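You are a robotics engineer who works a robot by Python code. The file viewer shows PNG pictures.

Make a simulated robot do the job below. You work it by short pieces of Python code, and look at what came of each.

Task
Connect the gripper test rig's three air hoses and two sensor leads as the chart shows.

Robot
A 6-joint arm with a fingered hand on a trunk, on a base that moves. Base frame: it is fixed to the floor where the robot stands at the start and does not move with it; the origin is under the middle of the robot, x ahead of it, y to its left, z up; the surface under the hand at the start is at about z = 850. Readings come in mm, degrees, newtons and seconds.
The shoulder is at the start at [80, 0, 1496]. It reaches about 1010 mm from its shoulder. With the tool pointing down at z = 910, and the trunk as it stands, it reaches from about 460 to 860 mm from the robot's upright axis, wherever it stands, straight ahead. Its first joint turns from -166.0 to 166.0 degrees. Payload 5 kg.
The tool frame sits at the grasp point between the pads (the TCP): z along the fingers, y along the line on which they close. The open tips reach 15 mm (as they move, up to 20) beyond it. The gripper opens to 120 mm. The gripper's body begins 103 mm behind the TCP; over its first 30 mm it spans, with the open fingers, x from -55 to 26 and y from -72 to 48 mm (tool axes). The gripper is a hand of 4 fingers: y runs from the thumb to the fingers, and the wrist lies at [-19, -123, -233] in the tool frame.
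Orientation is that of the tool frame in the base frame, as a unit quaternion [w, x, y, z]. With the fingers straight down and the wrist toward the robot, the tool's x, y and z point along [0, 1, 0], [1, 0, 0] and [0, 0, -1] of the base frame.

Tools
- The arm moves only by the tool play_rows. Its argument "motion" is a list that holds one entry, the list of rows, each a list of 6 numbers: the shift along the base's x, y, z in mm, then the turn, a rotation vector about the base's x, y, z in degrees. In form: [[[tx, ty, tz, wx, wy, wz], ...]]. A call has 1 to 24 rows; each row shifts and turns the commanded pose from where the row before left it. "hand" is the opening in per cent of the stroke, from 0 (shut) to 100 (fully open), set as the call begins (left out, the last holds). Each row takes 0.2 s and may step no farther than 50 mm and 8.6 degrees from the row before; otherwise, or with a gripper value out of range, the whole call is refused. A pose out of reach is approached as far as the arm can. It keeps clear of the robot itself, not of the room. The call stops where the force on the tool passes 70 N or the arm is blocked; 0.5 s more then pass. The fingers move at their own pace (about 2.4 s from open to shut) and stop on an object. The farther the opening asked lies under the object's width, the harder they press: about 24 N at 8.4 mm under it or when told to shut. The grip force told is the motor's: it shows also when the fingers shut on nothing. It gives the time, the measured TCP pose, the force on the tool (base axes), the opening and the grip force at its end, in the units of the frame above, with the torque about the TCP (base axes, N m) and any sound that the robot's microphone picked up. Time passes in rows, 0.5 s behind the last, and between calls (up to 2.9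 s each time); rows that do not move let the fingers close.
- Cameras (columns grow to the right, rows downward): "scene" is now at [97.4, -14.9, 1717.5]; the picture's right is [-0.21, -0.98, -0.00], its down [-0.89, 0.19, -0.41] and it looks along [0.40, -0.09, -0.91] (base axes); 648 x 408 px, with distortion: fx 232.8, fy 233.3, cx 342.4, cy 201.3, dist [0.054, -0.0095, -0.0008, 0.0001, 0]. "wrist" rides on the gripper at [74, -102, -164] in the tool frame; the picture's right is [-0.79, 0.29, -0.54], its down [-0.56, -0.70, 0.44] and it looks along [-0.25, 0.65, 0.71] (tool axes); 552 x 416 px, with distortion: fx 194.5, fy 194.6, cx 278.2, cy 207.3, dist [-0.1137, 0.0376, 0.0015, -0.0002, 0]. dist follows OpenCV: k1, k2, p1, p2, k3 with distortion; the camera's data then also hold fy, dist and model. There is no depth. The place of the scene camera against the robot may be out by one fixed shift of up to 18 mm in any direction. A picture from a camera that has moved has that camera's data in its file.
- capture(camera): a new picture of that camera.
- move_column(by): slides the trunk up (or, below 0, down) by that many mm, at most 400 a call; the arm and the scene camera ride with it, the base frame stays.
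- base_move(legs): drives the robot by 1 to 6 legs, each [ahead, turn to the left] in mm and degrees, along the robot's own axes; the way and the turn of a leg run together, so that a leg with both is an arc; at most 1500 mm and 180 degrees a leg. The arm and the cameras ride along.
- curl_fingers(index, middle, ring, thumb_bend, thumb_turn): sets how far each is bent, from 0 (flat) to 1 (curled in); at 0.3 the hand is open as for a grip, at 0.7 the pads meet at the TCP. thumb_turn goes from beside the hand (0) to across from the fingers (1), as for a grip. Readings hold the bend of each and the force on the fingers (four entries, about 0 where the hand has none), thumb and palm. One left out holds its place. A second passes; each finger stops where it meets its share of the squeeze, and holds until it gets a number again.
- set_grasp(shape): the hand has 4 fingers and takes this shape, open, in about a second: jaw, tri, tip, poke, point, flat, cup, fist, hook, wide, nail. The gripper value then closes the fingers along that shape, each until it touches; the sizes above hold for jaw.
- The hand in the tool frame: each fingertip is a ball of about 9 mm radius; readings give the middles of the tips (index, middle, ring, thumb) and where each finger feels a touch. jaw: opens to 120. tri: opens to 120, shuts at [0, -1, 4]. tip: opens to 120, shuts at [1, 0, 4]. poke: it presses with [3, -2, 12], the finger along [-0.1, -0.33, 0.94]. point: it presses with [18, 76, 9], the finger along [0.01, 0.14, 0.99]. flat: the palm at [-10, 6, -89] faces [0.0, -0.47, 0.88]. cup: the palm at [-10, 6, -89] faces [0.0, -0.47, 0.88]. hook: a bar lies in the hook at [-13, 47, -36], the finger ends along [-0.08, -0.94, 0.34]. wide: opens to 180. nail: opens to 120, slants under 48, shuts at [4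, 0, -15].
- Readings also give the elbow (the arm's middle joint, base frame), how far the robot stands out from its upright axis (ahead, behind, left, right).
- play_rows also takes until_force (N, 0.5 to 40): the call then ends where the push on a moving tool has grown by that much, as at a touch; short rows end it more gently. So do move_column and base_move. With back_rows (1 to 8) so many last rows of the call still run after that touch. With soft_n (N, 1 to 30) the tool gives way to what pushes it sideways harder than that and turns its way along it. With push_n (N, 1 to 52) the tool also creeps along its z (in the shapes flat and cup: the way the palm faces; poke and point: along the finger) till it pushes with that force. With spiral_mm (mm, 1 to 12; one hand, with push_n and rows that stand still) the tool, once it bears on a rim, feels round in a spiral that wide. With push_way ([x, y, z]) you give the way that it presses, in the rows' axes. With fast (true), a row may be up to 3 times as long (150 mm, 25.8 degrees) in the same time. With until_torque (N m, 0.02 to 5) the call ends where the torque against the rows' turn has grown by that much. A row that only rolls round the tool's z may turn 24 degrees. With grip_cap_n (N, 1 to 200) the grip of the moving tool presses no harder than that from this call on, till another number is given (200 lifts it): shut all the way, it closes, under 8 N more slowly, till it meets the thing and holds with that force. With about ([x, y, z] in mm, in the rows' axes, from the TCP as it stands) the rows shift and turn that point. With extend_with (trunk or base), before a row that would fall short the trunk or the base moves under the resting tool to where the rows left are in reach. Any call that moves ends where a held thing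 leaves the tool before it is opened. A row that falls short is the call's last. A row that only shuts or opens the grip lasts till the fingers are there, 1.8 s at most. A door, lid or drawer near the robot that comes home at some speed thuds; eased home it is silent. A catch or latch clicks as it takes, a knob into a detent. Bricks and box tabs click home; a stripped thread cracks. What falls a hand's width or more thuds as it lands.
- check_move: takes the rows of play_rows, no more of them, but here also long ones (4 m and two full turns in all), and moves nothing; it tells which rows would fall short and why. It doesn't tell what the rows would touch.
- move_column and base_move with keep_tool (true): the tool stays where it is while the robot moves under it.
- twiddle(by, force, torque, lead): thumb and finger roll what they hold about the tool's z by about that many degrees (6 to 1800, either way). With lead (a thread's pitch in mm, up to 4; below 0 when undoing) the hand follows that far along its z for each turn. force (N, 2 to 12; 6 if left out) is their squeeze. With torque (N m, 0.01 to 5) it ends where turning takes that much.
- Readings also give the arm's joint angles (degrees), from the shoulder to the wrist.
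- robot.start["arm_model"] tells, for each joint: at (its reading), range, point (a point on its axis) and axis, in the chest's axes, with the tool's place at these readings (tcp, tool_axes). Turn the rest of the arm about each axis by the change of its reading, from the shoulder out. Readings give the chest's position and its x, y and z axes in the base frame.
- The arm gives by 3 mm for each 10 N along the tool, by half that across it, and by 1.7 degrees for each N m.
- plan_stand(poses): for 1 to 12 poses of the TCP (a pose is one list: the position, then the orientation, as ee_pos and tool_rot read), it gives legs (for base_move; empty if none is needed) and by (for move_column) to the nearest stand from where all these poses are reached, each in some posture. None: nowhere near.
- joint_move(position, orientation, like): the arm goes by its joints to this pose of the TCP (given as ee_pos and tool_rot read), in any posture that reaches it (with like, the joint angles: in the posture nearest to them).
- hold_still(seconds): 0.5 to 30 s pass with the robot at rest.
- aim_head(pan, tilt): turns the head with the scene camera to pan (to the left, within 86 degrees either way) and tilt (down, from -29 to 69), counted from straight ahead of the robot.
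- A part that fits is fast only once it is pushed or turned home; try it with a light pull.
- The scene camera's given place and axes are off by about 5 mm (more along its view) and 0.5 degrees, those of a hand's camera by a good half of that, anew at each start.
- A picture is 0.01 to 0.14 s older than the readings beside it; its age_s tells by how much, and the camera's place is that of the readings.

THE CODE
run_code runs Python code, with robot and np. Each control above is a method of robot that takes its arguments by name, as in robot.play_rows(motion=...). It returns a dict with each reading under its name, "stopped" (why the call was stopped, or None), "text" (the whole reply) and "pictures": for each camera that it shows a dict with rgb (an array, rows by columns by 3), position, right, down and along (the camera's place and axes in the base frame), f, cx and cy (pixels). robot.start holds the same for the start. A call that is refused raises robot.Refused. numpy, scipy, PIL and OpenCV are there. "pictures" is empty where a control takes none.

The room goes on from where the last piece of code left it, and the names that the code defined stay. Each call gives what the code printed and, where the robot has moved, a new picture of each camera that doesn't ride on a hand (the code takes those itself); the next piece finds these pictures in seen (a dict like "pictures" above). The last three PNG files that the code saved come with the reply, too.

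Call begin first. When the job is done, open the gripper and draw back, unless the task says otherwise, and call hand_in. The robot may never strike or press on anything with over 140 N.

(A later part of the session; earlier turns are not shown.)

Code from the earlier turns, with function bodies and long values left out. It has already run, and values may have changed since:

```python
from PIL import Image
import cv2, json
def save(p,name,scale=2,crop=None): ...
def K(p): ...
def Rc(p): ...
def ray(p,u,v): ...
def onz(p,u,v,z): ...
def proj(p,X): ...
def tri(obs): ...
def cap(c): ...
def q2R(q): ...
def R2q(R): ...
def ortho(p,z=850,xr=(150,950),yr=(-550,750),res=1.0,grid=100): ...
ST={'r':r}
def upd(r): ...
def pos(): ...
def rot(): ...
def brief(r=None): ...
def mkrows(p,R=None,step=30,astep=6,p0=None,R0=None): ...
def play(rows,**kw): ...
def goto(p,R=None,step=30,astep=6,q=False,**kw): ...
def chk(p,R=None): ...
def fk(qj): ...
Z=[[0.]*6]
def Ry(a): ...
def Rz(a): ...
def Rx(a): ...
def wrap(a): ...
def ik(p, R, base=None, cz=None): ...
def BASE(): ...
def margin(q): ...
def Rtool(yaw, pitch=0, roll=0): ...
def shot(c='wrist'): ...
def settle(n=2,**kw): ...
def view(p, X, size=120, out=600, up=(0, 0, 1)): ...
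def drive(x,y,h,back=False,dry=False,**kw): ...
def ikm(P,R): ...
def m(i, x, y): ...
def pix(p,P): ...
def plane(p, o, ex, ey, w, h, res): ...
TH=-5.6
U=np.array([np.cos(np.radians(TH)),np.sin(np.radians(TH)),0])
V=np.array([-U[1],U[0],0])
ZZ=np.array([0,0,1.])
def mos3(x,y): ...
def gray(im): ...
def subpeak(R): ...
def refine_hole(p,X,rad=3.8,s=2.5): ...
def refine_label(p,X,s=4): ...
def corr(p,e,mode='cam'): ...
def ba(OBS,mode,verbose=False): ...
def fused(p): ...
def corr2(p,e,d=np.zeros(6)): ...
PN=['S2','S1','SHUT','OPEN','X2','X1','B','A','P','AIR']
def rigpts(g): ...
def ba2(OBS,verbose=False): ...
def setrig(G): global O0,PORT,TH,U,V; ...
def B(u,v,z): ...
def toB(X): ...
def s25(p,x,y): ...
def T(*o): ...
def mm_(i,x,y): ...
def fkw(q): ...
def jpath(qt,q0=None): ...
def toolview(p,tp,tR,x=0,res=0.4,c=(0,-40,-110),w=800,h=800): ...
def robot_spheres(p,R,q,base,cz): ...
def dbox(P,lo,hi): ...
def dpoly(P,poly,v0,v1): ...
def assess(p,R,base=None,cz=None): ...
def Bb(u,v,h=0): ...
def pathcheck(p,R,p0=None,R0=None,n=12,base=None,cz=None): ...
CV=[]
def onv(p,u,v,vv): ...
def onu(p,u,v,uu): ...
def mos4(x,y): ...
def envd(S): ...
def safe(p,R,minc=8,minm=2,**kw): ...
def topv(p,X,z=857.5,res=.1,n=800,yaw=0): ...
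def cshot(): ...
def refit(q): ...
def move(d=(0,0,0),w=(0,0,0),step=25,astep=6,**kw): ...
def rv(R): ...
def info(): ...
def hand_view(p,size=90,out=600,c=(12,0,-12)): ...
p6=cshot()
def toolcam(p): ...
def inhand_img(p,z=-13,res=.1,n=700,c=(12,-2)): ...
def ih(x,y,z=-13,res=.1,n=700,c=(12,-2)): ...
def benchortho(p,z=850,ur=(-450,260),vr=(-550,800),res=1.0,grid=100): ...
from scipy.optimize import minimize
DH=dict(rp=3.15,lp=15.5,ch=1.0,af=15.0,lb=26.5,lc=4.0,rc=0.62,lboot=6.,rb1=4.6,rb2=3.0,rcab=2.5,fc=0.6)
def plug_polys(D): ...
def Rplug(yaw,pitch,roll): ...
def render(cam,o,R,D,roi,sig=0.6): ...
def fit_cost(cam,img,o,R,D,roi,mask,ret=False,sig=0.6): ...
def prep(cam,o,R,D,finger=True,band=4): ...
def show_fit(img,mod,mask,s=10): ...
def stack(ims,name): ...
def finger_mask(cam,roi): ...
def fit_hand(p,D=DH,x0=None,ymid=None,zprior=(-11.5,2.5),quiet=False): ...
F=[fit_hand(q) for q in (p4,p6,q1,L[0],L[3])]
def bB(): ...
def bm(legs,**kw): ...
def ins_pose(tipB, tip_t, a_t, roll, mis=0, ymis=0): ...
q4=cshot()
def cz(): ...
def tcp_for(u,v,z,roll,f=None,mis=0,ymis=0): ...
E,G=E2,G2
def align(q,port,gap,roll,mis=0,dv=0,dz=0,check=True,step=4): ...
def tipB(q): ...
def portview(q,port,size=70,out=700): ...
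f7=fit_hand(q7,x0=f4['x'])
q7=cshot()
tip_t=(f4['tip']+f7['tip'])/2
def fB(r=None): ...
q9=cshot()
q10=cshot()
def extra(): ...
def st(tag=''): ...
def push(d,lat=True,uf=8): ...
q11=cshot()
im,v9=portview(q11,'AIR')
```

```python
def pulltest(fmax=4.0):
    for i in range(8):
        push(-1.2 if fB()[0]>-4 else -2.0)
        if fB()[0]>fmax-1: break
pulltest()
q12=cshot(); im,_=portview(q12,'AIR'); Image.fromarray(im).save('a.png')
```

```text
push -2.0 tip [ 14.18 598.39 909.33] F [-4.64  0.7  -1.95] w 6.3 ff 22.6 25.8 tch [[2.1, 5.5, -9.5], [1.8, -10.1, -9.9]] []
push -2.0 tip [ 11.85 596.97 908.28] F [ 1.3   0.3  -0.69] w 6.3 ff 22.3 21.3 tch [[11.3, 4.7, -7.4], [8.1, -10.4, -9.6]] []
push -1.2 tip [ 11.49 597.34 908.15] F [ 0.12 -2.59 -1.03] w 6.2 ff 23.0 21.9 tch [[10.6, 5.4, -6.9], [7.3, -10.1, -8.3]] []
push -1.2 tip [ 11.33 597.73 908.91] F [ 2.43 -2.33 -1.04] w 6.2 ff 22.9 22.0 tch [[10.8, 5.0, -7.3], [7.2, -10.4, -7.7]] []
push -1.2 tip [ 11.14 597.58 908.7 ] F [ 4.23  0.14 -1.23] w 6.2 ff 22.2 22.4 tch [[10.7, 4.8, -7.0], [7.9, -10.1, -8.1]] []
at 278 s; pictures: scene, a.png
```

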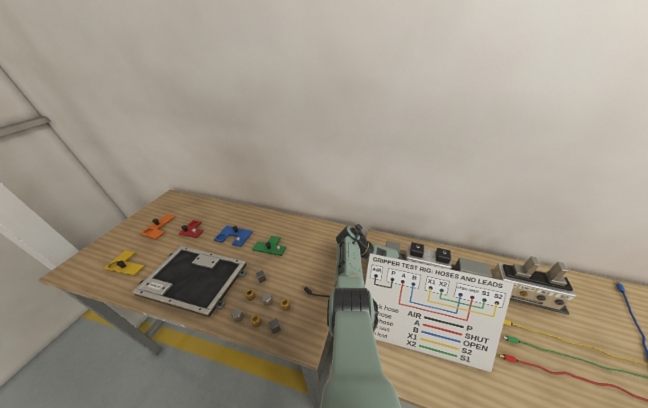

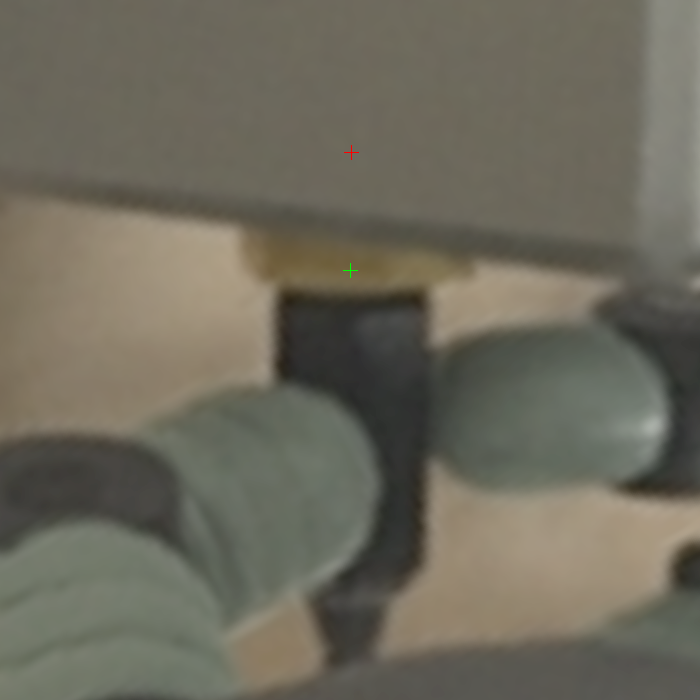

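```python
push(1.8); play(Z*2,hand=24); settle(3); st('open')
move(-rot()[:,2]*45,step=5,until_force=4); st('up')
q13=cshot()
print(safe(B(-30,720,1000),Rtool(TH+3,3,-10),step=10))
print(safe(B(-40,830,1020),Rtool(TH+40,0,0),step=15))
settle(); q14=cshot(); save(q14,'a.png',2)
Image.fromarray(portview(q13,'AIR',120)[0]).save('b.png')
s=cap('scene'); Image.fromarray(benchortho(s,855,vr=(500,1300))).save('c.png')
```

```text
push 1.8 tip [ 11.36 599.86 908.95] F [1.56 2.3  0.12] w 6.2 ff 21.4 26.2 tch [[1.9, 4.5, -9.6], [3.9, -10.4, -8.8]] []
open tip [ 11.52 596.91 908.51] F [0.19 0.04 0.32] w 29.5 ff 0.0 0.1 tch [] []
up tip [  5.11 608.64 949.71] F [-0.15  0.39  0.6 ] w 29.5 ff 0.1 0.1 tch [] []
(11, 1, [-24, 49, 0, 42, -46, -104, 107], {'chart': (27.0, 17), 'gusset': (50.0, 14), 'rig': (24.0, 6)})
(11, 3, [-29, 40, 0, 66, -37, -97, 72], {'chart': (39.0, 15)})
at 290 s; pictures: scene, a.png, b.png, c.png
```

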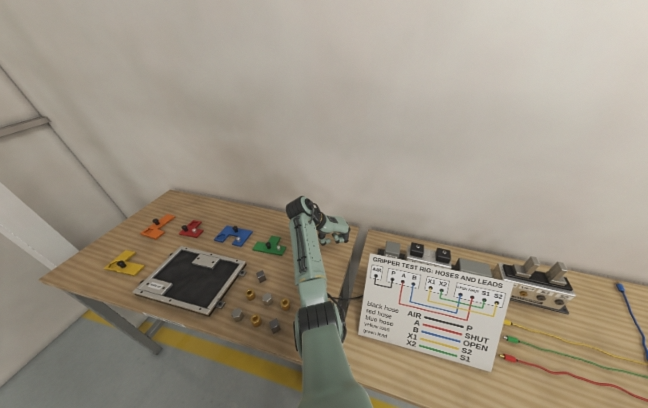

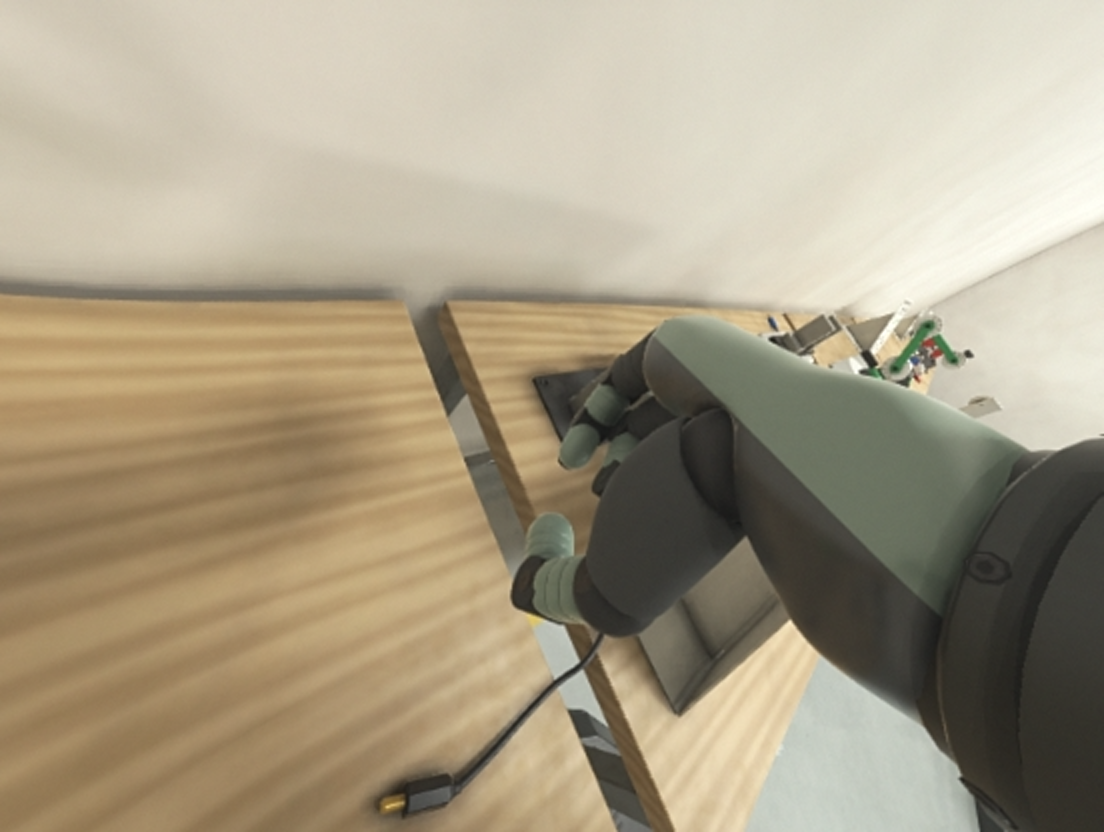

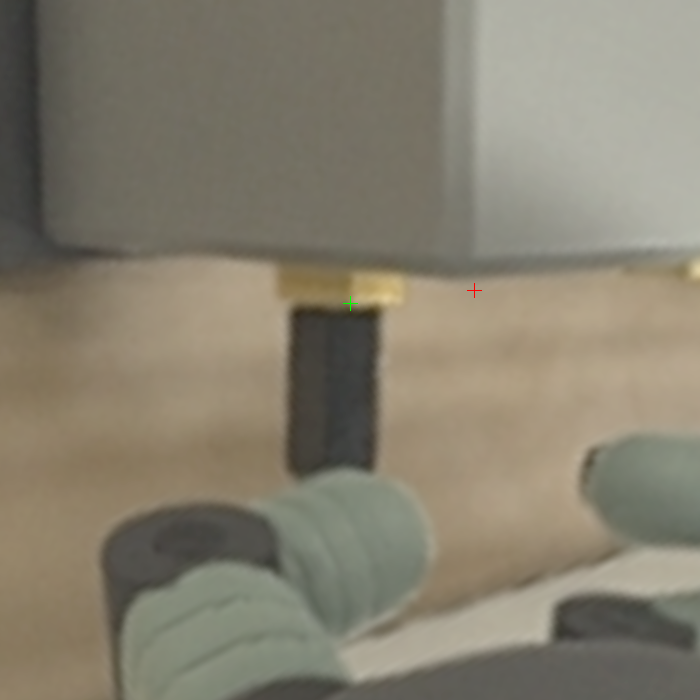

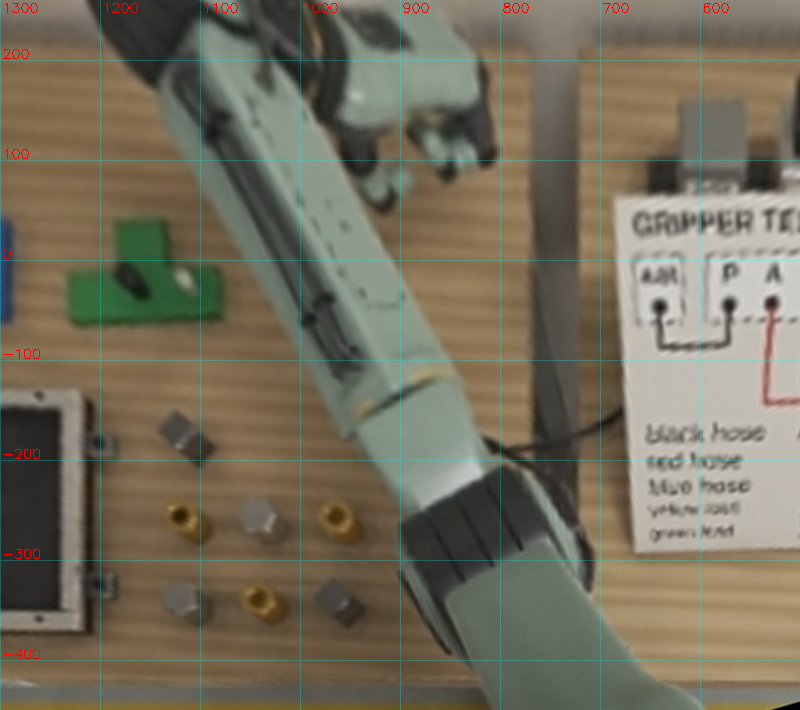

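```python
seq=[(B(-40,810,1000),Rtool(TH+5,8,0)),(B(-130,860,1030),Rtool(TH+15,5,0)),(B(-135,905,930),Rtool(TH+65,0,0))]
p0,R0=pos(),rot()
for p_,R in seq: print(pathcheck(p_,R,p0,R0)); p0,R0=p_,R
QQ=[]
for p_,R in seq:
    safe(p_,R,step=15); settle(); QQ.append(cshot())
save(QQ[0],'a.png',2); save(QQ[1],'b.png',2)
Xg=onz(q14,212,398,857.2); print(toB(Xg))
Image.fromarray(np.hstack([topv(q,Xg,res=.15,n=600,yaw=TH+65)[0] for q in (q14,QQ[2])])).save('c.png')
```

```text
(11, 3, [-29, 46, 0, 50, -38, -103, 111], {})
(0, 2, [-37, 36, 0, 74, -40, -116, 98], {})
(0, 3, [-38, 24, 0, 78, -33, -85, 62], {'neigh': (16.0, 6)})
REFUSED by my check (0, 2, [-37, 36, 0, 74, -40, -116, 98], {})
Traceback (most recent call last):
  File "code61", line 7, in <module>
    safe(p_,R,step=15); settle(); QQ.append(cshot())
    ~~~~^^^^^^^^^^^^^^
  File "code29", line 5, in safe
    if not ok: print('REFUSED by my check',c); raise RuntimeError('path')
                                               ^^^^^^^^^^^^^^^^^^^^^^^^^^
RuntimeError: path
at 293 s; pictures: scene
```

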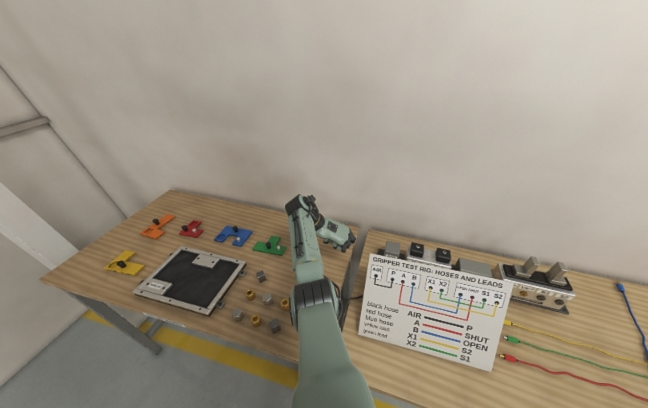

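```python
def envd(S):
    P=toB(S[:,:3]); r=S[:,3]
    D={'chart':dpoly(P,[(-278,850),(-268,850),(-116,1112),(-121,1115)],253,682),
       'gusset':np.minimum(dpoly(P,[(-270,850),(-90,850),(-152,1055)],332,342),dpoly(P,[(-270,850),(-90,850),(-152,1055)],588,600)),
       'rig':np.min([dbox(P,(8,-30,850),(85,627,960)),dbox(P,(20,375,850),(80,530,1000)),dbox(P,(18,-20,850),(75,185,990)),dbox(P,(28,20,850),(68,145,1050))],0),
       'wall':230-P[:,0],'table':np.where(P[:,0]>-430,P[:,2]-849,999),
       'neigh':np.min([dbox(P,(-430,-1400,850),(230,-560,1200)),dbox(P,(-430,930,850),(-230,1800,905)),dbox(P,(-430,1075,850),(100,1800,920))],0)}
    return {k:(round(float((d-r).min()),0),int(np.argmin(d-r))) for k,d in D.items()}
for p_,R in [(B(-100,880,980),Rtool(TH+20,10,8)),(B(-135,905,930),Rtool(TH+65,0,0))]:
    print(safe(p_,R,step=15)); settle(); QQ.append(cshot())
save(QQ[0],'a.png',2); save(QQ[1],'b.png',2)
Xg=onz(q14,212,398,857.2); print(toB(Xg))
Image.fromarray(np.hstack([topv(q,Xg,res=.15,n=600,yaw=TH+65)[0] for q in (q14,QQ[2])])).save('c.png')
```

```text
(11, 2, [-35, 34, 0, 71, -31, -102, 100], {})
(12, 3, [-38, 24, 0, 78, -33, -85, 62], {})
[-181.21  902.53  857.2 ]
at 298 s; pictures: scene, a.png, b.png, c.png
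```

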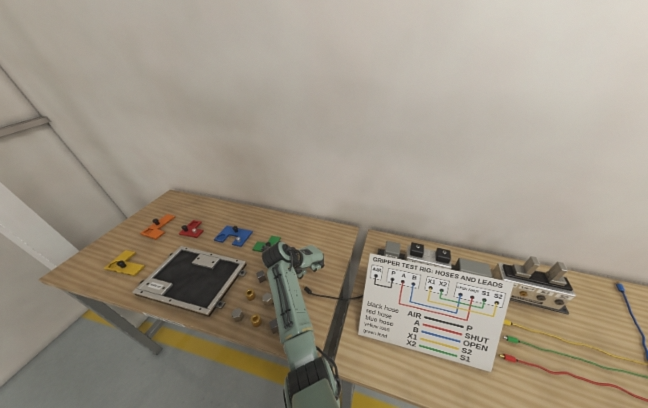

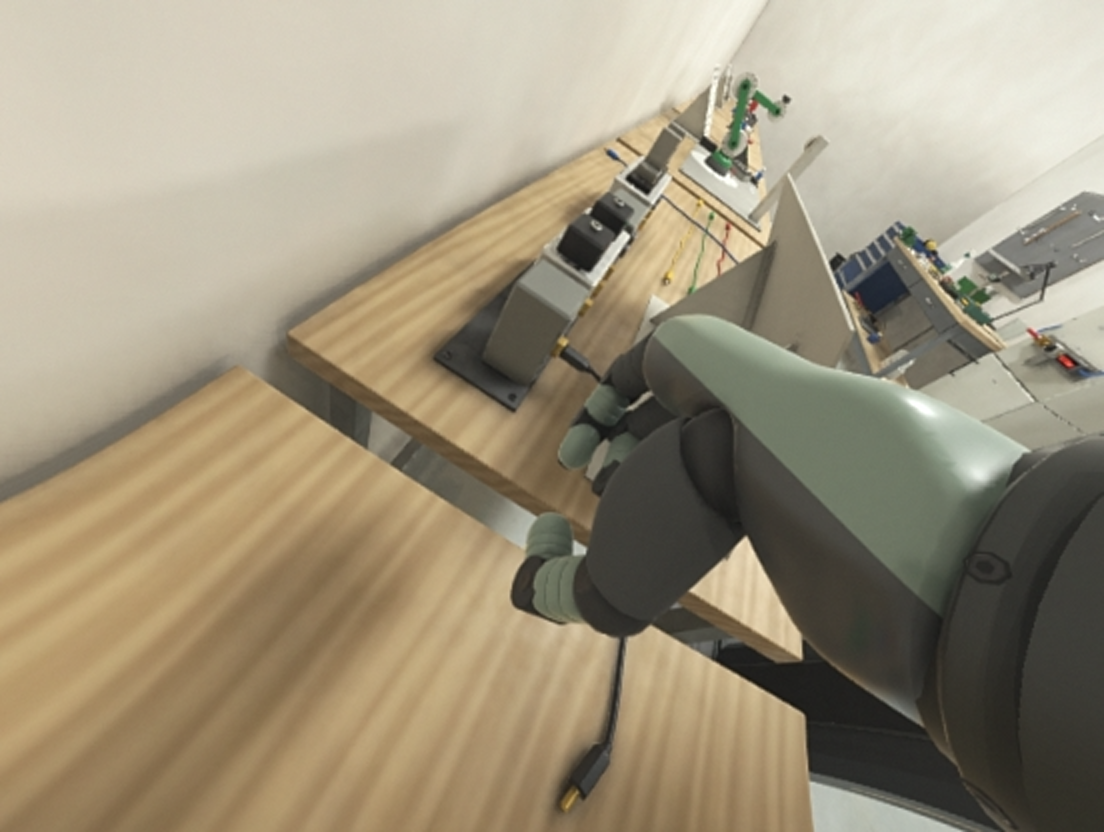

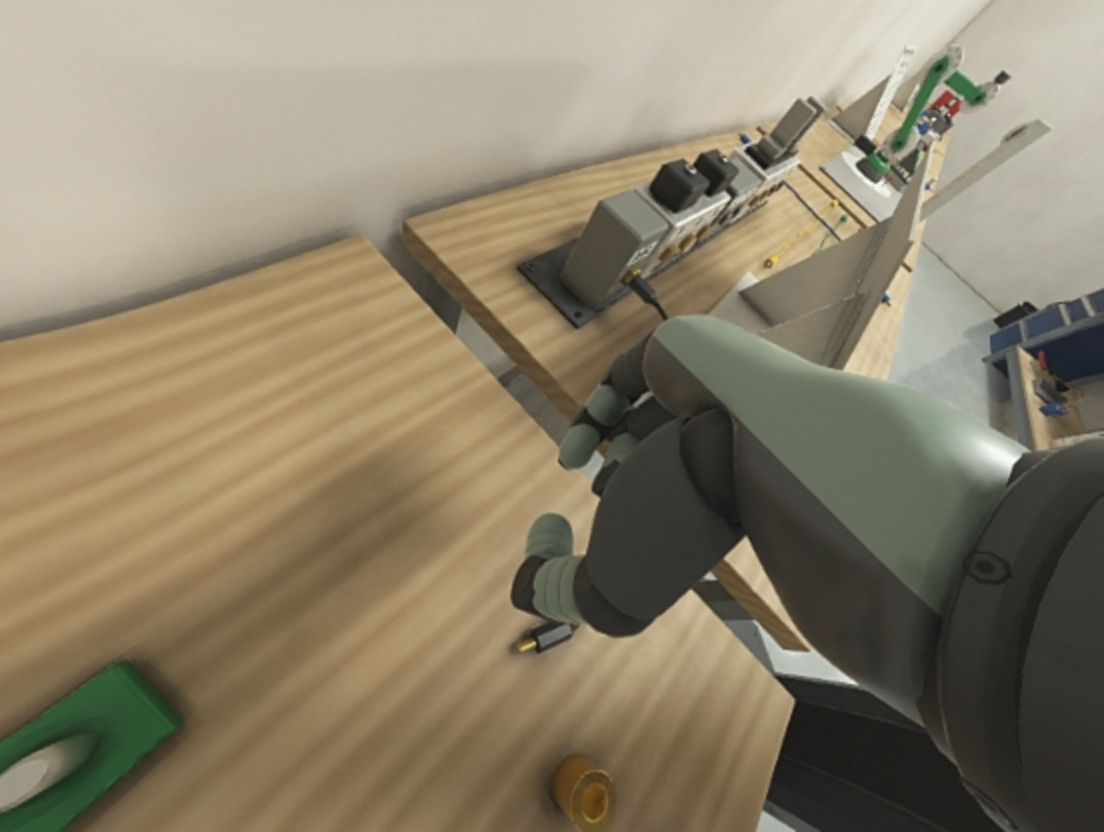

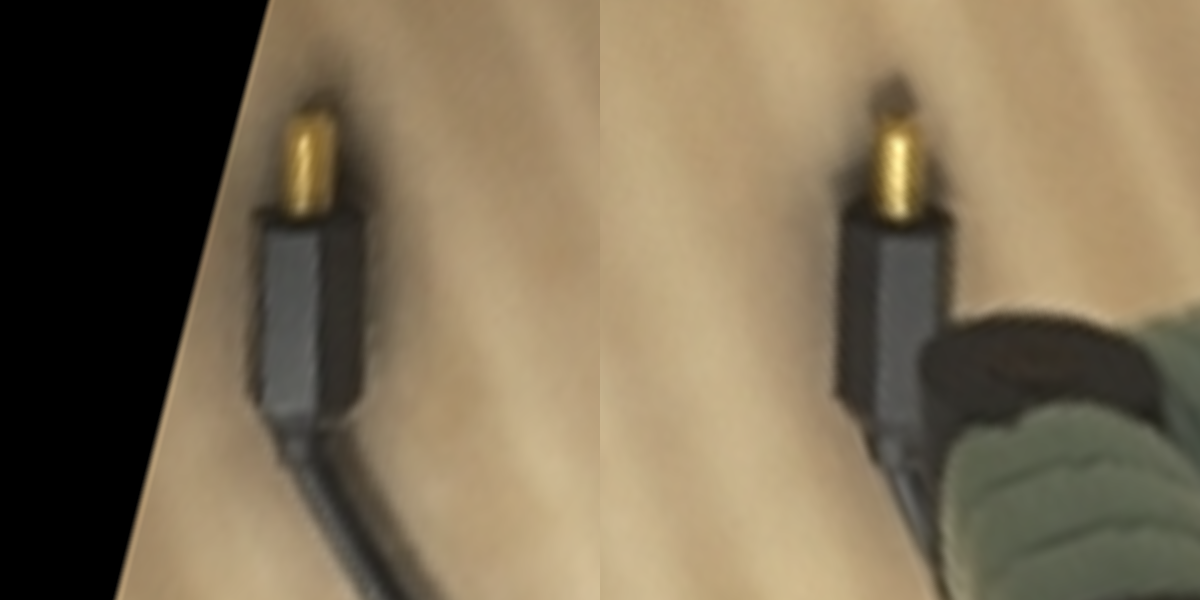

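```python
def s2(p,x,y): return (p,(x+.5)/2-.5,(y+.5)/2-.5)
print('TL',T(s2(QQ[0],855,330),s2(QQ[1],912,240)),'TR',T(s2(QQ[0],789,172),s2(q7,770,186),s2(q4,753,210),s25(CV[1],599,202),s25(CV[2],888,108)))
print('nut',toB(onz(*s2(QQ[1],577,782),850)),toB(onz(*s2(QQ[1],594,800),880)))
def fit_table(cam,o,yaw,D=DH,z=None,fingers=True,fitz=False):
    o=np.array(o,float); 
    if z is not None: o[2]=z
    x=np.zeros(3)
    for stage in range(2):
        roi,img,mask=prep(cam,o+[x[0],x[1],0],Rplug(yaw+x[2],0,0),D,band=4 if stage==0 else 3)
        f=lambda x: fit_cost(cam,img,o+[x[0],x[1],0],Rplug(yaw+x[2],0,0),D,roi,mask)
        s_=minimize(f,x,method='Nelder-Mead',options=dict(initial_simplex=np.vstack([x,x+np.diag([1,1,2.])*(1 if stage==0 else -.4)]),maxfev=70,xatol=.05,fatol=.1)); x=s_.x
    oo=o+[x[0],x[1],0]; R=Rplug(yaw+x[2],0,0)
    return dict(o=oo,yaw=yaw+x[2],cost=s_.fun,im=show_fit(img,fit_cost(cam,img,oo,R,D,roi,mask,True)[1],mask,6))
_,f2=topv(q14,Xg,res=.15,n=600,yaw=TH+65); o=f2(310,212); r_=f2(305,410); yaw=np.degrees(np.arctan2(*(o-r_)[[1,0]]))
FT=[fit_table(q,o,yaw) for q in (q14,QQ[0],QQ[1])]
for f in FT: print(toB(f['o']),f['yaw']-TH,f['cost'])
print(T(*[(q,*pix(q,f['o'])) for q,f in zip((q14,QQ[0],QQ[1]),FT)]))
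stack([f['im'] for f in FT],'a.png')
```

```text
TL (array([-133.18,  679.4 , 1116.02]), np.float64(0.5)) TR (array([-120.89,  255.17, 1113.81]), np.float64(3.0))
nut [-263.55  956.62  850.  ] [-262.44  957.28  880.  ]
Traceback (most recent call last):
  File "code63", line 16, in <module>
    FT=[fit_table(q,o,yaw) for q in (q14,QQ[0],QQ[1])]
        ~~~~~~~~~^^^^^^^^^
  File "code63", line 12, in fit_table
    s_=minimize(f,x,method='Nelder-Mead',options=dict(initial_simplex=np.vstack([x,x+np.diag([1,1,2.])*(1 if stage==0 else -.4)]),maxfev=70,xatol=.05,fatol=.1)); x=s_.x
  File "code63", line 11, in <lambda>
    f=lambda x: fit_cost(cam,img,o+[x[0],x[1],0],Rplug(yaw+x[2],0,0),D,roi,mask)
                ~~~~~~~~^^^^^^^^^^^^^^^^^^^^^^^^^^^^^^^^^^^^^^^^^^^^^^^^^^^^^^^^
  File "code43", line 48, in fit_cost
    Am=A[mask].astype(np.float64);Y=img[mask]
                                    ~~~^^^^^^
IndexError: boolean index did not match indexed array along axis 0; size of axis is 38 but size of corresponding boolean axis is 42
at 298 s; pictures: none, as the robot has not moved
```

```python
def prep(cam,o,R,D,finger=True,band=4):
    P=np.array([[x,y,z] for x in (D['lp'],-36) for y in (-9,9) for z in (-9,9)])@R.T+o
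    uv=pix(cam,P); H_,W_=cam['rgb'].shape[:2]
    roi=(max(0,int(uv[:,0].min())-4),max(0,int(uv[:,1].min())-4),min(W_,int(uv[:,0].max())+5),min(H_,int(uv[:,1].max())+5))
    img=cam['rgb'][roi[1]:roi[3],roi[0]:roi[2]].astype(np.float64)
    Cv,names=render(cam,o,R,D,roi); fg=(Cv[...,0]<.7).astype(np.uint8)
    mask=cv2.dilate(fg,cv2.getStructuringElement(cv2.MORPH_ELLIPSE,(2*band+1,2*band+1)))>0
    return roi,img,mask
def envd(S):
    P=toB(S[:,:3]); r=S[:,3]; Pc=P.copy(); Pc[:,0]+=np.clip(P[:,1]-255,0,425)*0.022
    D={'chart':dpoly(Pc,[(-278,850),(-268,850),(-117,1112),(-122,1116)],253,682),
       'gusset':np.minimum(dpoly(P,[(-270,850),(-90,850),(-152,1055)],332,342),dpoly(P,[(-270,850),(-94,850),(-156,1055)],588,600)),
       'rig':np.min([dbox(P,(8,-30,850),(85,627,960)),dbox(P,(20,375,850),(80,530,1000)),dbox(P,(18,-20,850),(75,185,990)),dbox(P,(28,20,850),(68,145,1050))],0),
       'wall':230-P[:,0],'table':np.where(P[:,0]>-430,P[:,2]-849,999),
       'neigh':np.min([dbox(P,(-430,-1400,850),(230,-560,1200)),dbox(P,(-430,941,850),(-247,1800,890)),dbox(P,(-430,1075,850),(100,1800,920))],0)}
    return {k:(round(float((d-r).min()),0),int(np.argmin(d-r))) for k,d in D.items()}
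FT=[fit_table(q,o,yaw) for q in (q14,QQ[0],QQ[1])]
for f in FT: print(toB(f['o']),f['yaw']-TH,f['cost'])
print(T(*[(q,*pix(q,f['o'])) for q,f in zip((q14,QQ[0],QQ[1]),FT)]))
stack([f['im'] for f in FT],'a.png')
```

```text
[-174.61  914.33  857.5 ] 64.67170549672969 572.6358247264845
[-174.17  914.85  857.5 ] 64.70192309616885 353.46602102315336
[-173.81  914.2   857.5 ] 63.093129004664775 533.566086249018
(array([-173.41,  914.65,  859.44]), np.float64(0.3))
at 298 s; pictures: a.png
```

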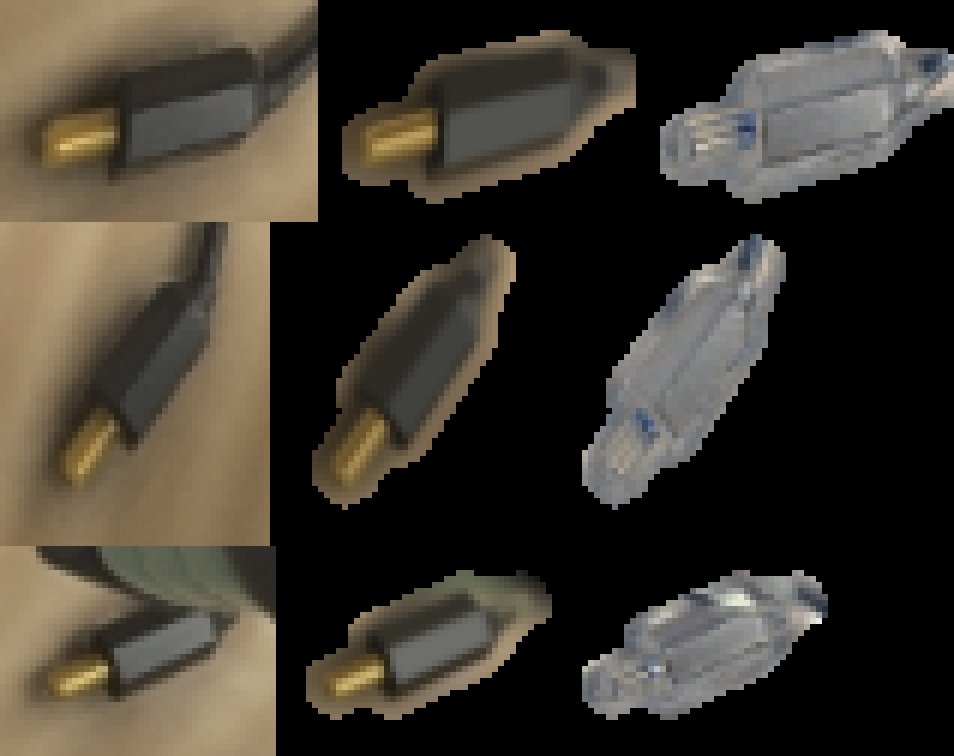

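```python
def line():
    r=ST['r']; print('   z',r['ee_pos'][2],'F',fB(),'w',r['grip_width'],'gf',r['finger_force'],'ff',r['finger forces'][0],r['finger forces'][4],'tips',r['fingertips'][0],r['fingertips'][3],'tch',[t for t in (r.get('touch') or []) if t],[e[:40] for e in extra()])
def grasp_pose(o,yaw,back=13.5,pitch=0,roll=0,rev=False,z=853):
    a=Rz(yaw)@np.array([1.,0,0]); gp=np.array(o)-a*back; gp[2]=857.5
    Rg=Rtool(yaw+(180 if rev else 0),pitch,roll); P=gp-Rg@np.array([3.7,-1.0,-13.]); P[2]+=z-844.5
    return P,Rg
def approach(o,yaw,D=DH,back=13.5,pitch=0,roll=0,rev=False,hand=25):
    P,Rg=grasp_pose(o,yaw,back,pitch,roll,rev)
    c=pathcheck(P-[0,0,7],Rg,P+[0,0,20],Rg,n=2); print('final',c)
    print(safe(P+[0,0,22]-Rg[:,0]*(-12 if rev else 12),Rg,step=12,hand=hand,minc=4)); settle()
    q=cshot(); f=fit_table(q,o,yaw,D); print('refit',f['o']-o,f['yaw']-yaw,f['cost'])
    return q,f
def descend(q,o,yaw,back=13.5,pitch=0,roll=0,rev=False):
    P,Rg=grasp_pose(o,yaw,back,pitch,roll,rev)
    d=P-q['tp']; move([d[0],d[1],0],rv(Rg@q['tR'].T),step=8); move([0,0,d[2]],step=6,until_force=3); line()
    if ST['r']['stopped']: raise RuntimeError('early touch')
    move([0,0,-14],step=1.0,until_force=2.5); line()
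    return cshot()
def close_lift(h=20):
    play(Z*2,push_n=3)
    play(Z*8,hand=0,grip_cap_n=7,push_n=3); line()
    play(Z*6,hand=0,grip_cap_n=25); line(); qa=cshot()
    move([0,0,h],step=4); settle(); line(); return qa,cshot()
o=(FT[0]['o']+FT[1]['o'])/2; yaw=TH+64.5
q,f=approach(o,yaw)
o=(o+f['o'])/2; 
qd=descend(q,o,yaw)
Image.fromarray(np.hstack([inhand_img(q),inhand_img(qd)])).save('a.png')
```

```text
final (33, 2, [-41, 18, 0, 73, -35, -78, 70], {'table': (3.0, 6), 'neigh': (21.0, 2)})
(30, 0, [-40, 16, 0, 81, -34, -82, 67], {'table': (32.0, 6), 'neigh': (31.0, 1)})
refit [-1.13 -0.58  0.  ] -0.8199130608367682 203.6493100897647
   z 853.6 F [-0.31  0.06  0.6 ] w 29.5 gf 0.1 ff 0.1 0.1 tips [3.2, 24.3, -14.0] [3.2, -24.7, -15.8] tch [] []
   z 845.3 F [0.14 0.52 0.7 ] w 29.8 gf 0.0 ff 1.0 0.0 tips [2.4, 24.2, -14.5] [3.2, -24.7, -15.8] tch [[7.8, 18.9, -4.6]] ['stopped in row 11: the force on the tool']
at 305 s; pictures: scene, a.png
```

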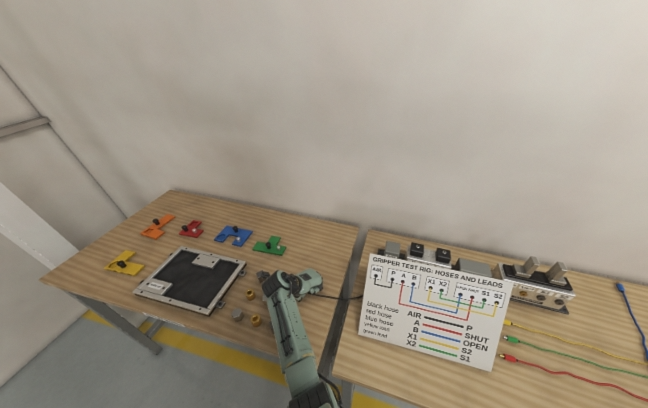

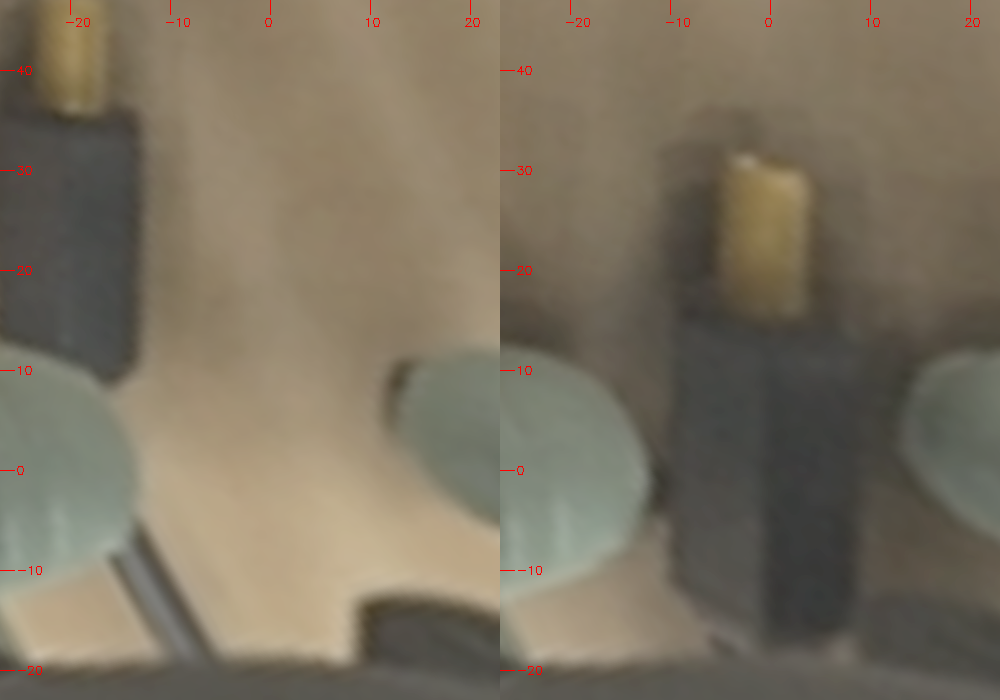

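```python
qa,qb=close_lift(30)
move([0,0,40],step=8); upd(robot.hold_still(seconds=3)); line(); qc=cshot()
Image.fromarray(np.hstack([inhand_img(x) for x in (qa,qb,qc)])).save('a.png')
fc=fit_hand(qc,x0=np.array([17,-3,-3,0,0,0.]))
```

```text
z 843.5 F [ 0.71 -0.61  2.67] w 13.3 gf 7.1 ff 8.3 5.8 tips [5.4, 14.7, -15.2] [2.4, -18.7, -16.7] tch [[6.6, 9.6, -12.1], [2.5, -10.5, -14.1]] []
   z 843.7 F [-0.18 -0.06  3.71] w 10.6 gf 23.8 ff 20.4 19.8 tips [7.0, 12.4, -15.0] [1.9, -17.0, -17.2] tch [[7.2, 6.9, -14.5], [2.0, -10.5, -14.4]] []
   z 873.2 F [ 0.26  0.15 -0.17] w 7.4 gf 23.8 ff 20.7 20.9 tips [8.0, 12.3, -14.5] [6.6, -16.2, -16.0] tch [[5.5, 6.4, -8.6], [4.1, -9.1, -9.5]] []
   z 911.1 F [-0.07 -0.04 -0.16] w 7.3 gf 24.0 ff 21.4 21.0 tips [7.0, 11.9, -15.2] [5.1, -16.6, -16.0] tch [[3.8, 6.1, -9.6], [5.6, -9.3, -9.9]] []
tip [31.84 -3.88 -8.7 ] pinch [ 3.04 -2.74 -9.89] yaw -2.3 pitch-up -2.4 roll 4 cost 285 prof [-3, -3, 19, 48] ymid -2.4
at 316 s; pictures: scene, a.png
```

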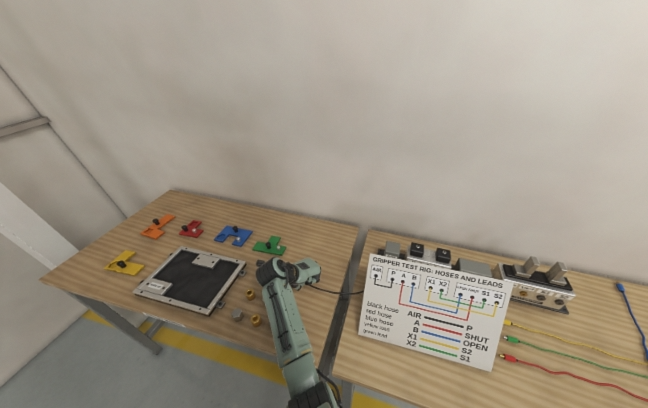

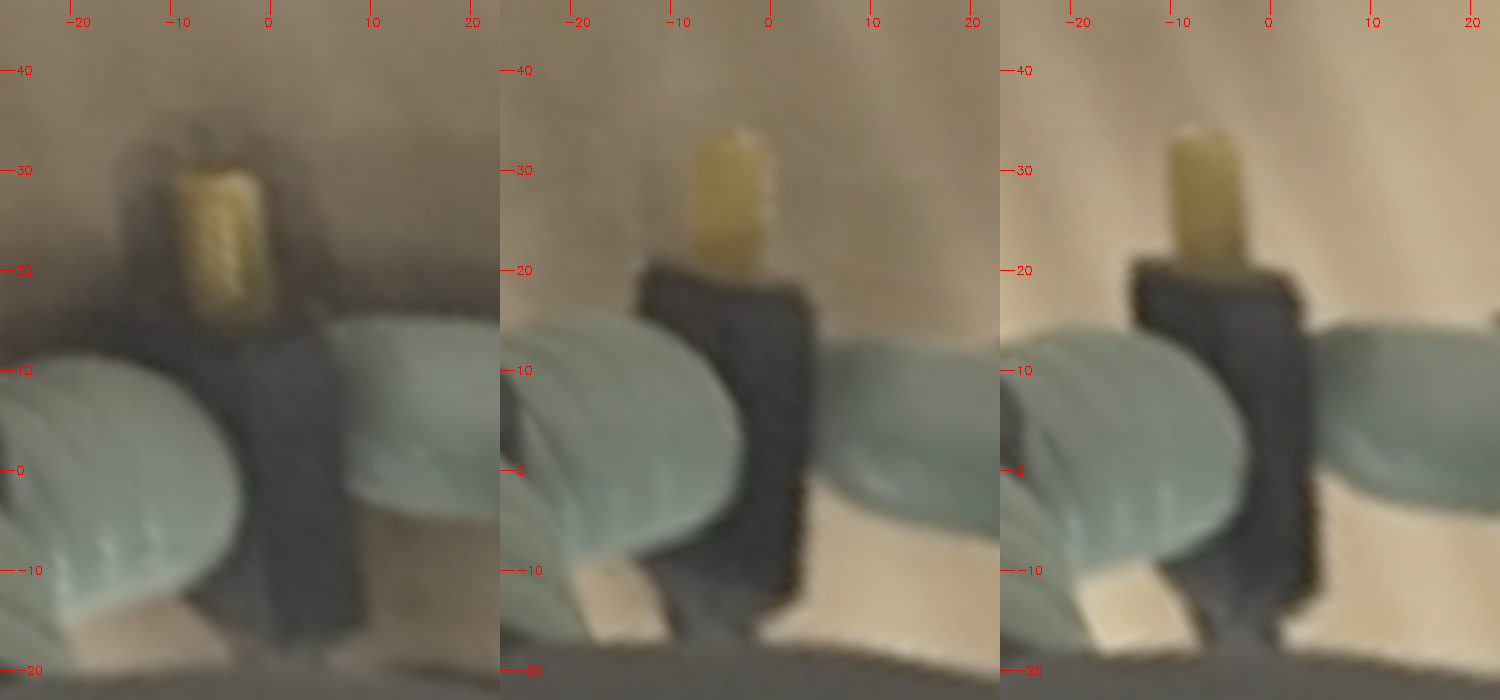

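```python
tip_t=np.array([31.8,-3.2,-7.7]); a_t=np.array([1,-.02,.075]); a_t/=np.linalg.norm(a_t)
def tp(u,v,z,roll,mis=0,ymis=0): return ins_pose(B(u,v,z),tip_t,a_t,roll,mis,ymis)
PV={n:toB(PORT[n])[1] for n in PN}; PZ=G[2]
move([15*U[0],15*U[1],0]+V*-30,step=10)
upd(robot.move_column(by=70)); line(); print(cz(),ST['r']['trunk travel left (down, up)'])
seq=[tp(-40,790,1000,10,2,25),tp(-8,680,990,28,3),tp(-8,PV['P'],975,30,3),tp(-8,PV['P'],PZ,30,3),tp(15,PV['P'],PZ,30,0)]
p0,R0=pos(),rot()
for p_,R in seq: print(pathcheck(p_,R,p0,R0)); p0,R0=p_,R
```

```text
z 982.0 F [-0.61  0.94 -0.1 ] w 7.3 gf 23.7 ff 22.2 21.8 tips [5.2, 12.2, -14.5] [3.8, -17.0, -15.5] tch [[1.6, 6.6, -9.0], [2.9, -9.2, -9.7]] []
1553.7 [-834.0, 6.0]
(20, 2, [-23, 34, 0, 63, -27, -95, 88], {'chart': (48.0, 16)})
(19, 1, [-7, 38, 0, 56, -9, -96, 100], {'chart': (20.0, 17), 'gusset': (55.0, 15), 'rig': (44.0, 7)})
(19, 1, [10, 39, 0, 52, -7, -90, 84], {'chart': (20.0, 17), 'gusset': (47.0, 12), 'rig': (36.0, 7)})
(24, 2, [10, 43, 0, 34, -7, -76, 86], {'chart': (20.0, 17), 'rig': (29.0, 10), 'table': (46.0, 7)})
(21, 1, [9, 47, 0, 24, -7, -68, 87], {'chart': (22.0, 26), 'rig': (9.0, 10), 'table': (45.0, 7)})
at 319 s; pictures: scene
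```

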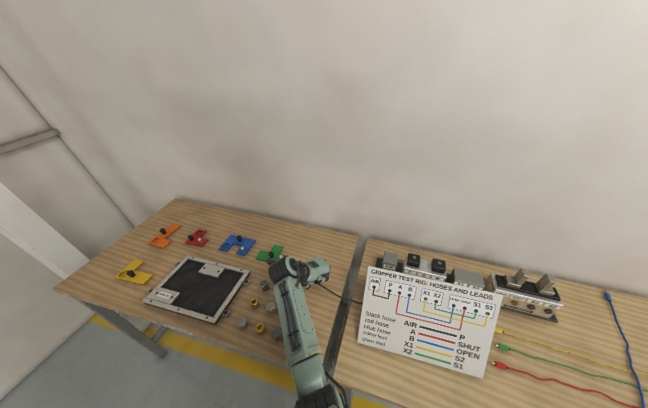

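```python
upd(robot.move_column(by=-15))
safe(*seq[0],step=12,astep=4); 
safe(*seq[1],step=8,astep=3,until_force=4); st(); qa=cshot()
safe(*seq[2],step=8,astep=3,until_force=4); settle(); st(); qb=cshot()
save(qb,'a.png',2); s=cap('scene'); Image.fromarray(view(s,B(-100,520,1100),450,800)['rgb']).save('b.png')
fb=fit_hand(qb,x0=fc['x']); stack([fb['im']],'c.png')
```

```text
tip [ -7.12 679.44 988.27] F [ 0.32 -0.16 -0.1 ] w 7.9 ff 23.5 22.9 tch [[1.5, 6.4, -8.4], [2.6, -8.6, -12.5]] []
 tip [ -5.35 507.27 976.8 ] F [ 0.16 -0.04  0.09] w 7.7 ff 22.8 22.4 tch [[1.0, 5.0, -9.3], [2.2, -8.8, -10.6]] []
tip [29.39 -2.1  -2.48] pinch [ 2.86 -3.19 -9.5 ] yaw 2.3 pitch-up -14.8 roll -4 cost 214 prof [29, 9, 12, 36] ymid -2.2
at 335 s; pictures: scene, a.png, b.png, c.png
```

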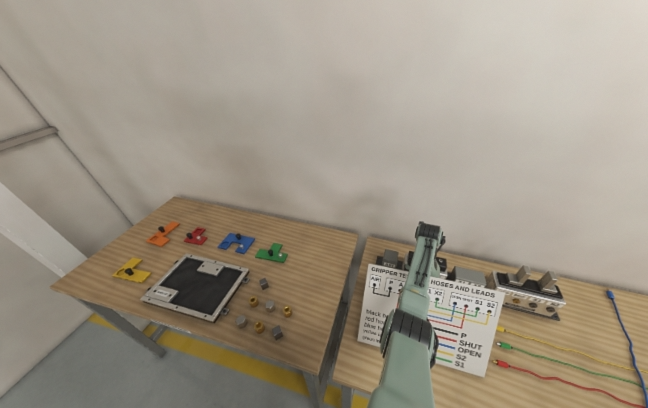

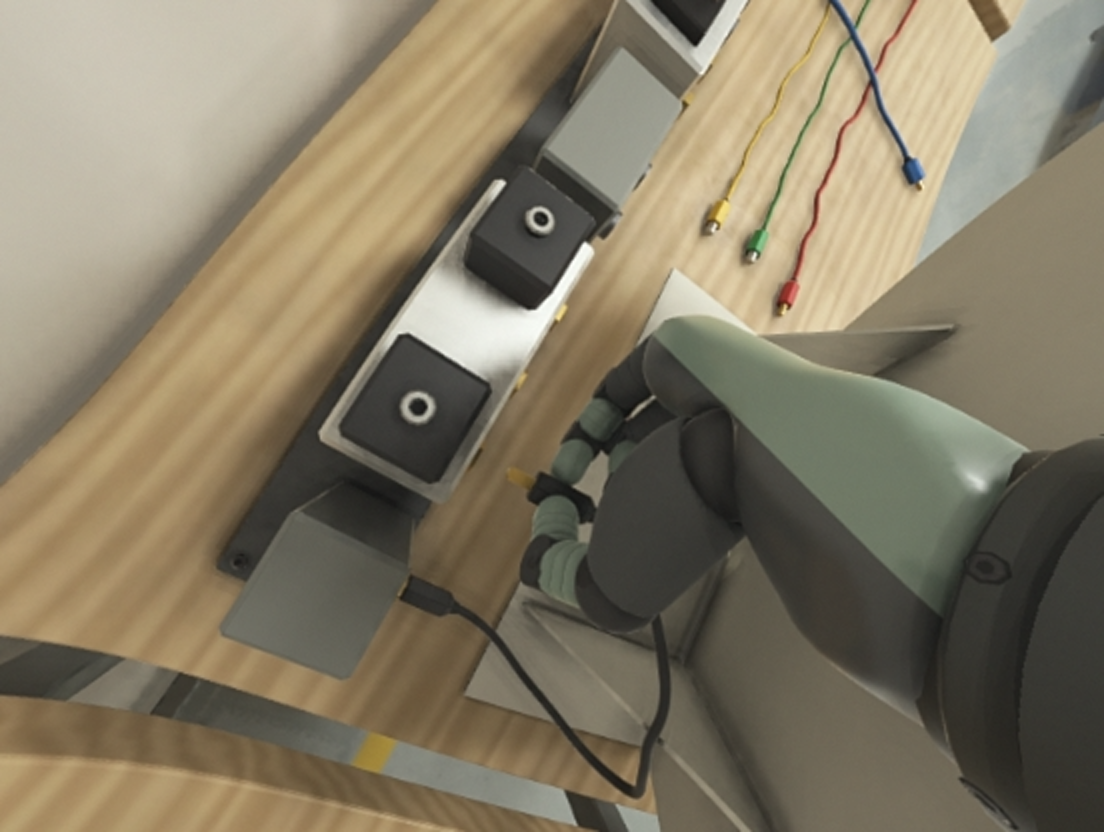

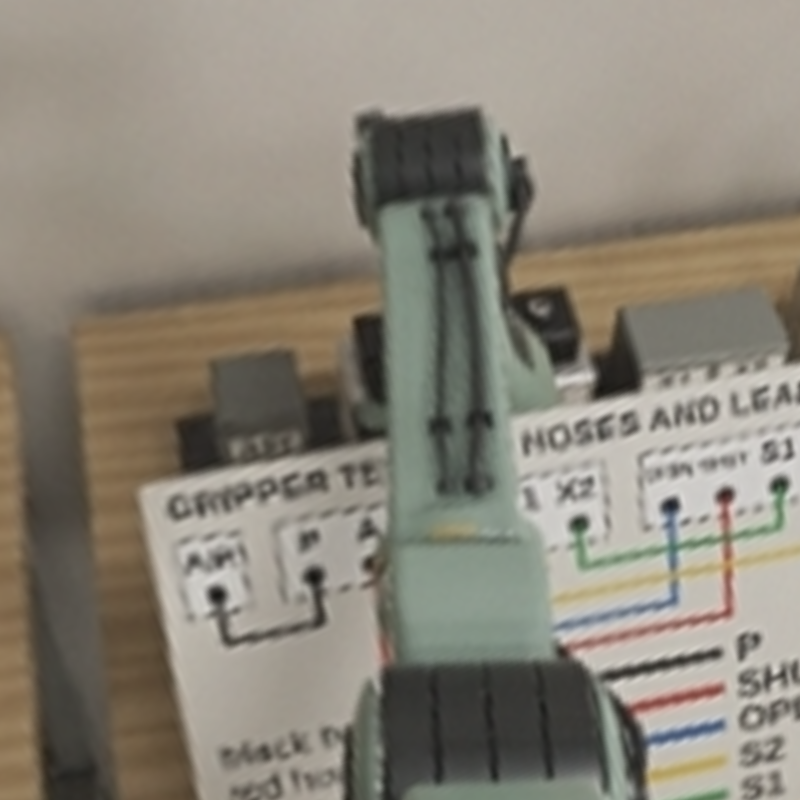

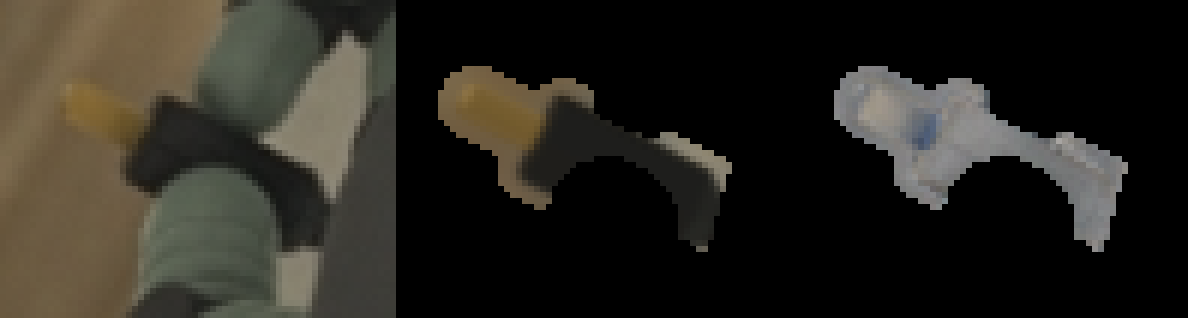

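```python
Image.fromarray(np.hstack([inhand_img(x) for x in (qc,qa,qb,q7)])).save('a.png')
def fit_cost(cam,img,o,R,D,roi,mask,ret=False,sig=0.6):
    Cv,names=render(cam,o,R,D,roi,sig); H,W,n=Cv.shape
    yy,xx=np.mgrid[:H,:W]
    e=pix(cam,np.array([o,o+R[:,0]*D['lp']]))-roi[:2]; dd=e[1]-e[0]
    t=((xx-e[0,0])*dd[0]+(yy-e[0,1])*dd[1])/(dd@dd)
    xx=xx/W*2-1;yy=yy/H*2-1
    bg=Cv[...,0]
    grp=np.array([[nm.startswith(g) for nm in names] for g in ('pin','body','boot','cab')],float)
    pinc=Cv[...,1:]@grp[0]; bodc=Cv[...,1:]@grp[1]
    Bs=[bg*np.exp(-((xx-a)**2+(yy-b)**2)/0.35) for a in (-1,-.33,.33,1) for b in (-1,-.33,.33,1)]+[pinc*(t-.5),pinc*((t-.5)**2-.1),bodc*(t+1)]
    A=np.concatenate([np.stack(Bs,-1),Cv[...,1:]],-1)
    Am=A[mask].astype(np.float64);Y=img[mask]
    Reg=np.zeros((0,A.shape[2]))
    for g in grp:
        if g.sum()>0:
            M=np.diag(g)-np.outer(g,g)/g.sum(); Reg=np.vstack([Reg,np.c_[np.zeros((len(g),len(Bs))),M*0.25]])
    c=np.linalg.solve(Am.T@Am+Reg.T@Reg+1e-4*np.eye(A.shape[2]),Am.T@Y)
    res=Am@c-Y; cost=np.sum(np.sqrt(1+(res**2).sum(1)/100)-1)
    return (cost,(A@c)) if ret else cost
FF=[fit_hand(x,x0=x0) for x,x0 in ((p6,F[1]['x']),(q7,f7['x']),(qc,fc['x']),(qa,fb['x']),(qb,fb['x']))]
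stack([f['im'] for f in FF],'c.png')
```

```text
tip [ 33.01  -3.91 -11.86] pinch [  4.24  -3.16 -12.52] yaw -1.5 pitch-up -1.3 roll -5 cost 478 prof [30, 17, 24, 75] ymid -2.8
tip [33.75 -3.09 -4.92] pinch [ 2.42 -3.76 -8.55] yaw 1.2 pitch-up -6.6 roll -5 cost 151 prof [21, 10, 6, 10] ymid -2.2
tip [31.97 -3.21 -7.6 ] pinch [  3.16  -2.87 -10.17] yaw -0.7 pitch-up -5.1 roll -4 cost 225 prof [7, 3, 7, 16] ymid -2.4
tip [29.45 -3.95 -5.49] pinch [ 2.78 -2.68 -9.33] yaw -2.7 pitch-up -8.2 roll 6 cost 115 prof [15, 6, 7, 11] ymid -2.0
tip [29.38 -2.83 -3.5 ] pinch [ 2.64 -3.06 -9.02] yaw 0.5 pitch-up -11.7 roll -4 cost 118 prof [16, 6, 10, 15] ymid -2.2
at 335 s; pictures: a.png, c.png
```

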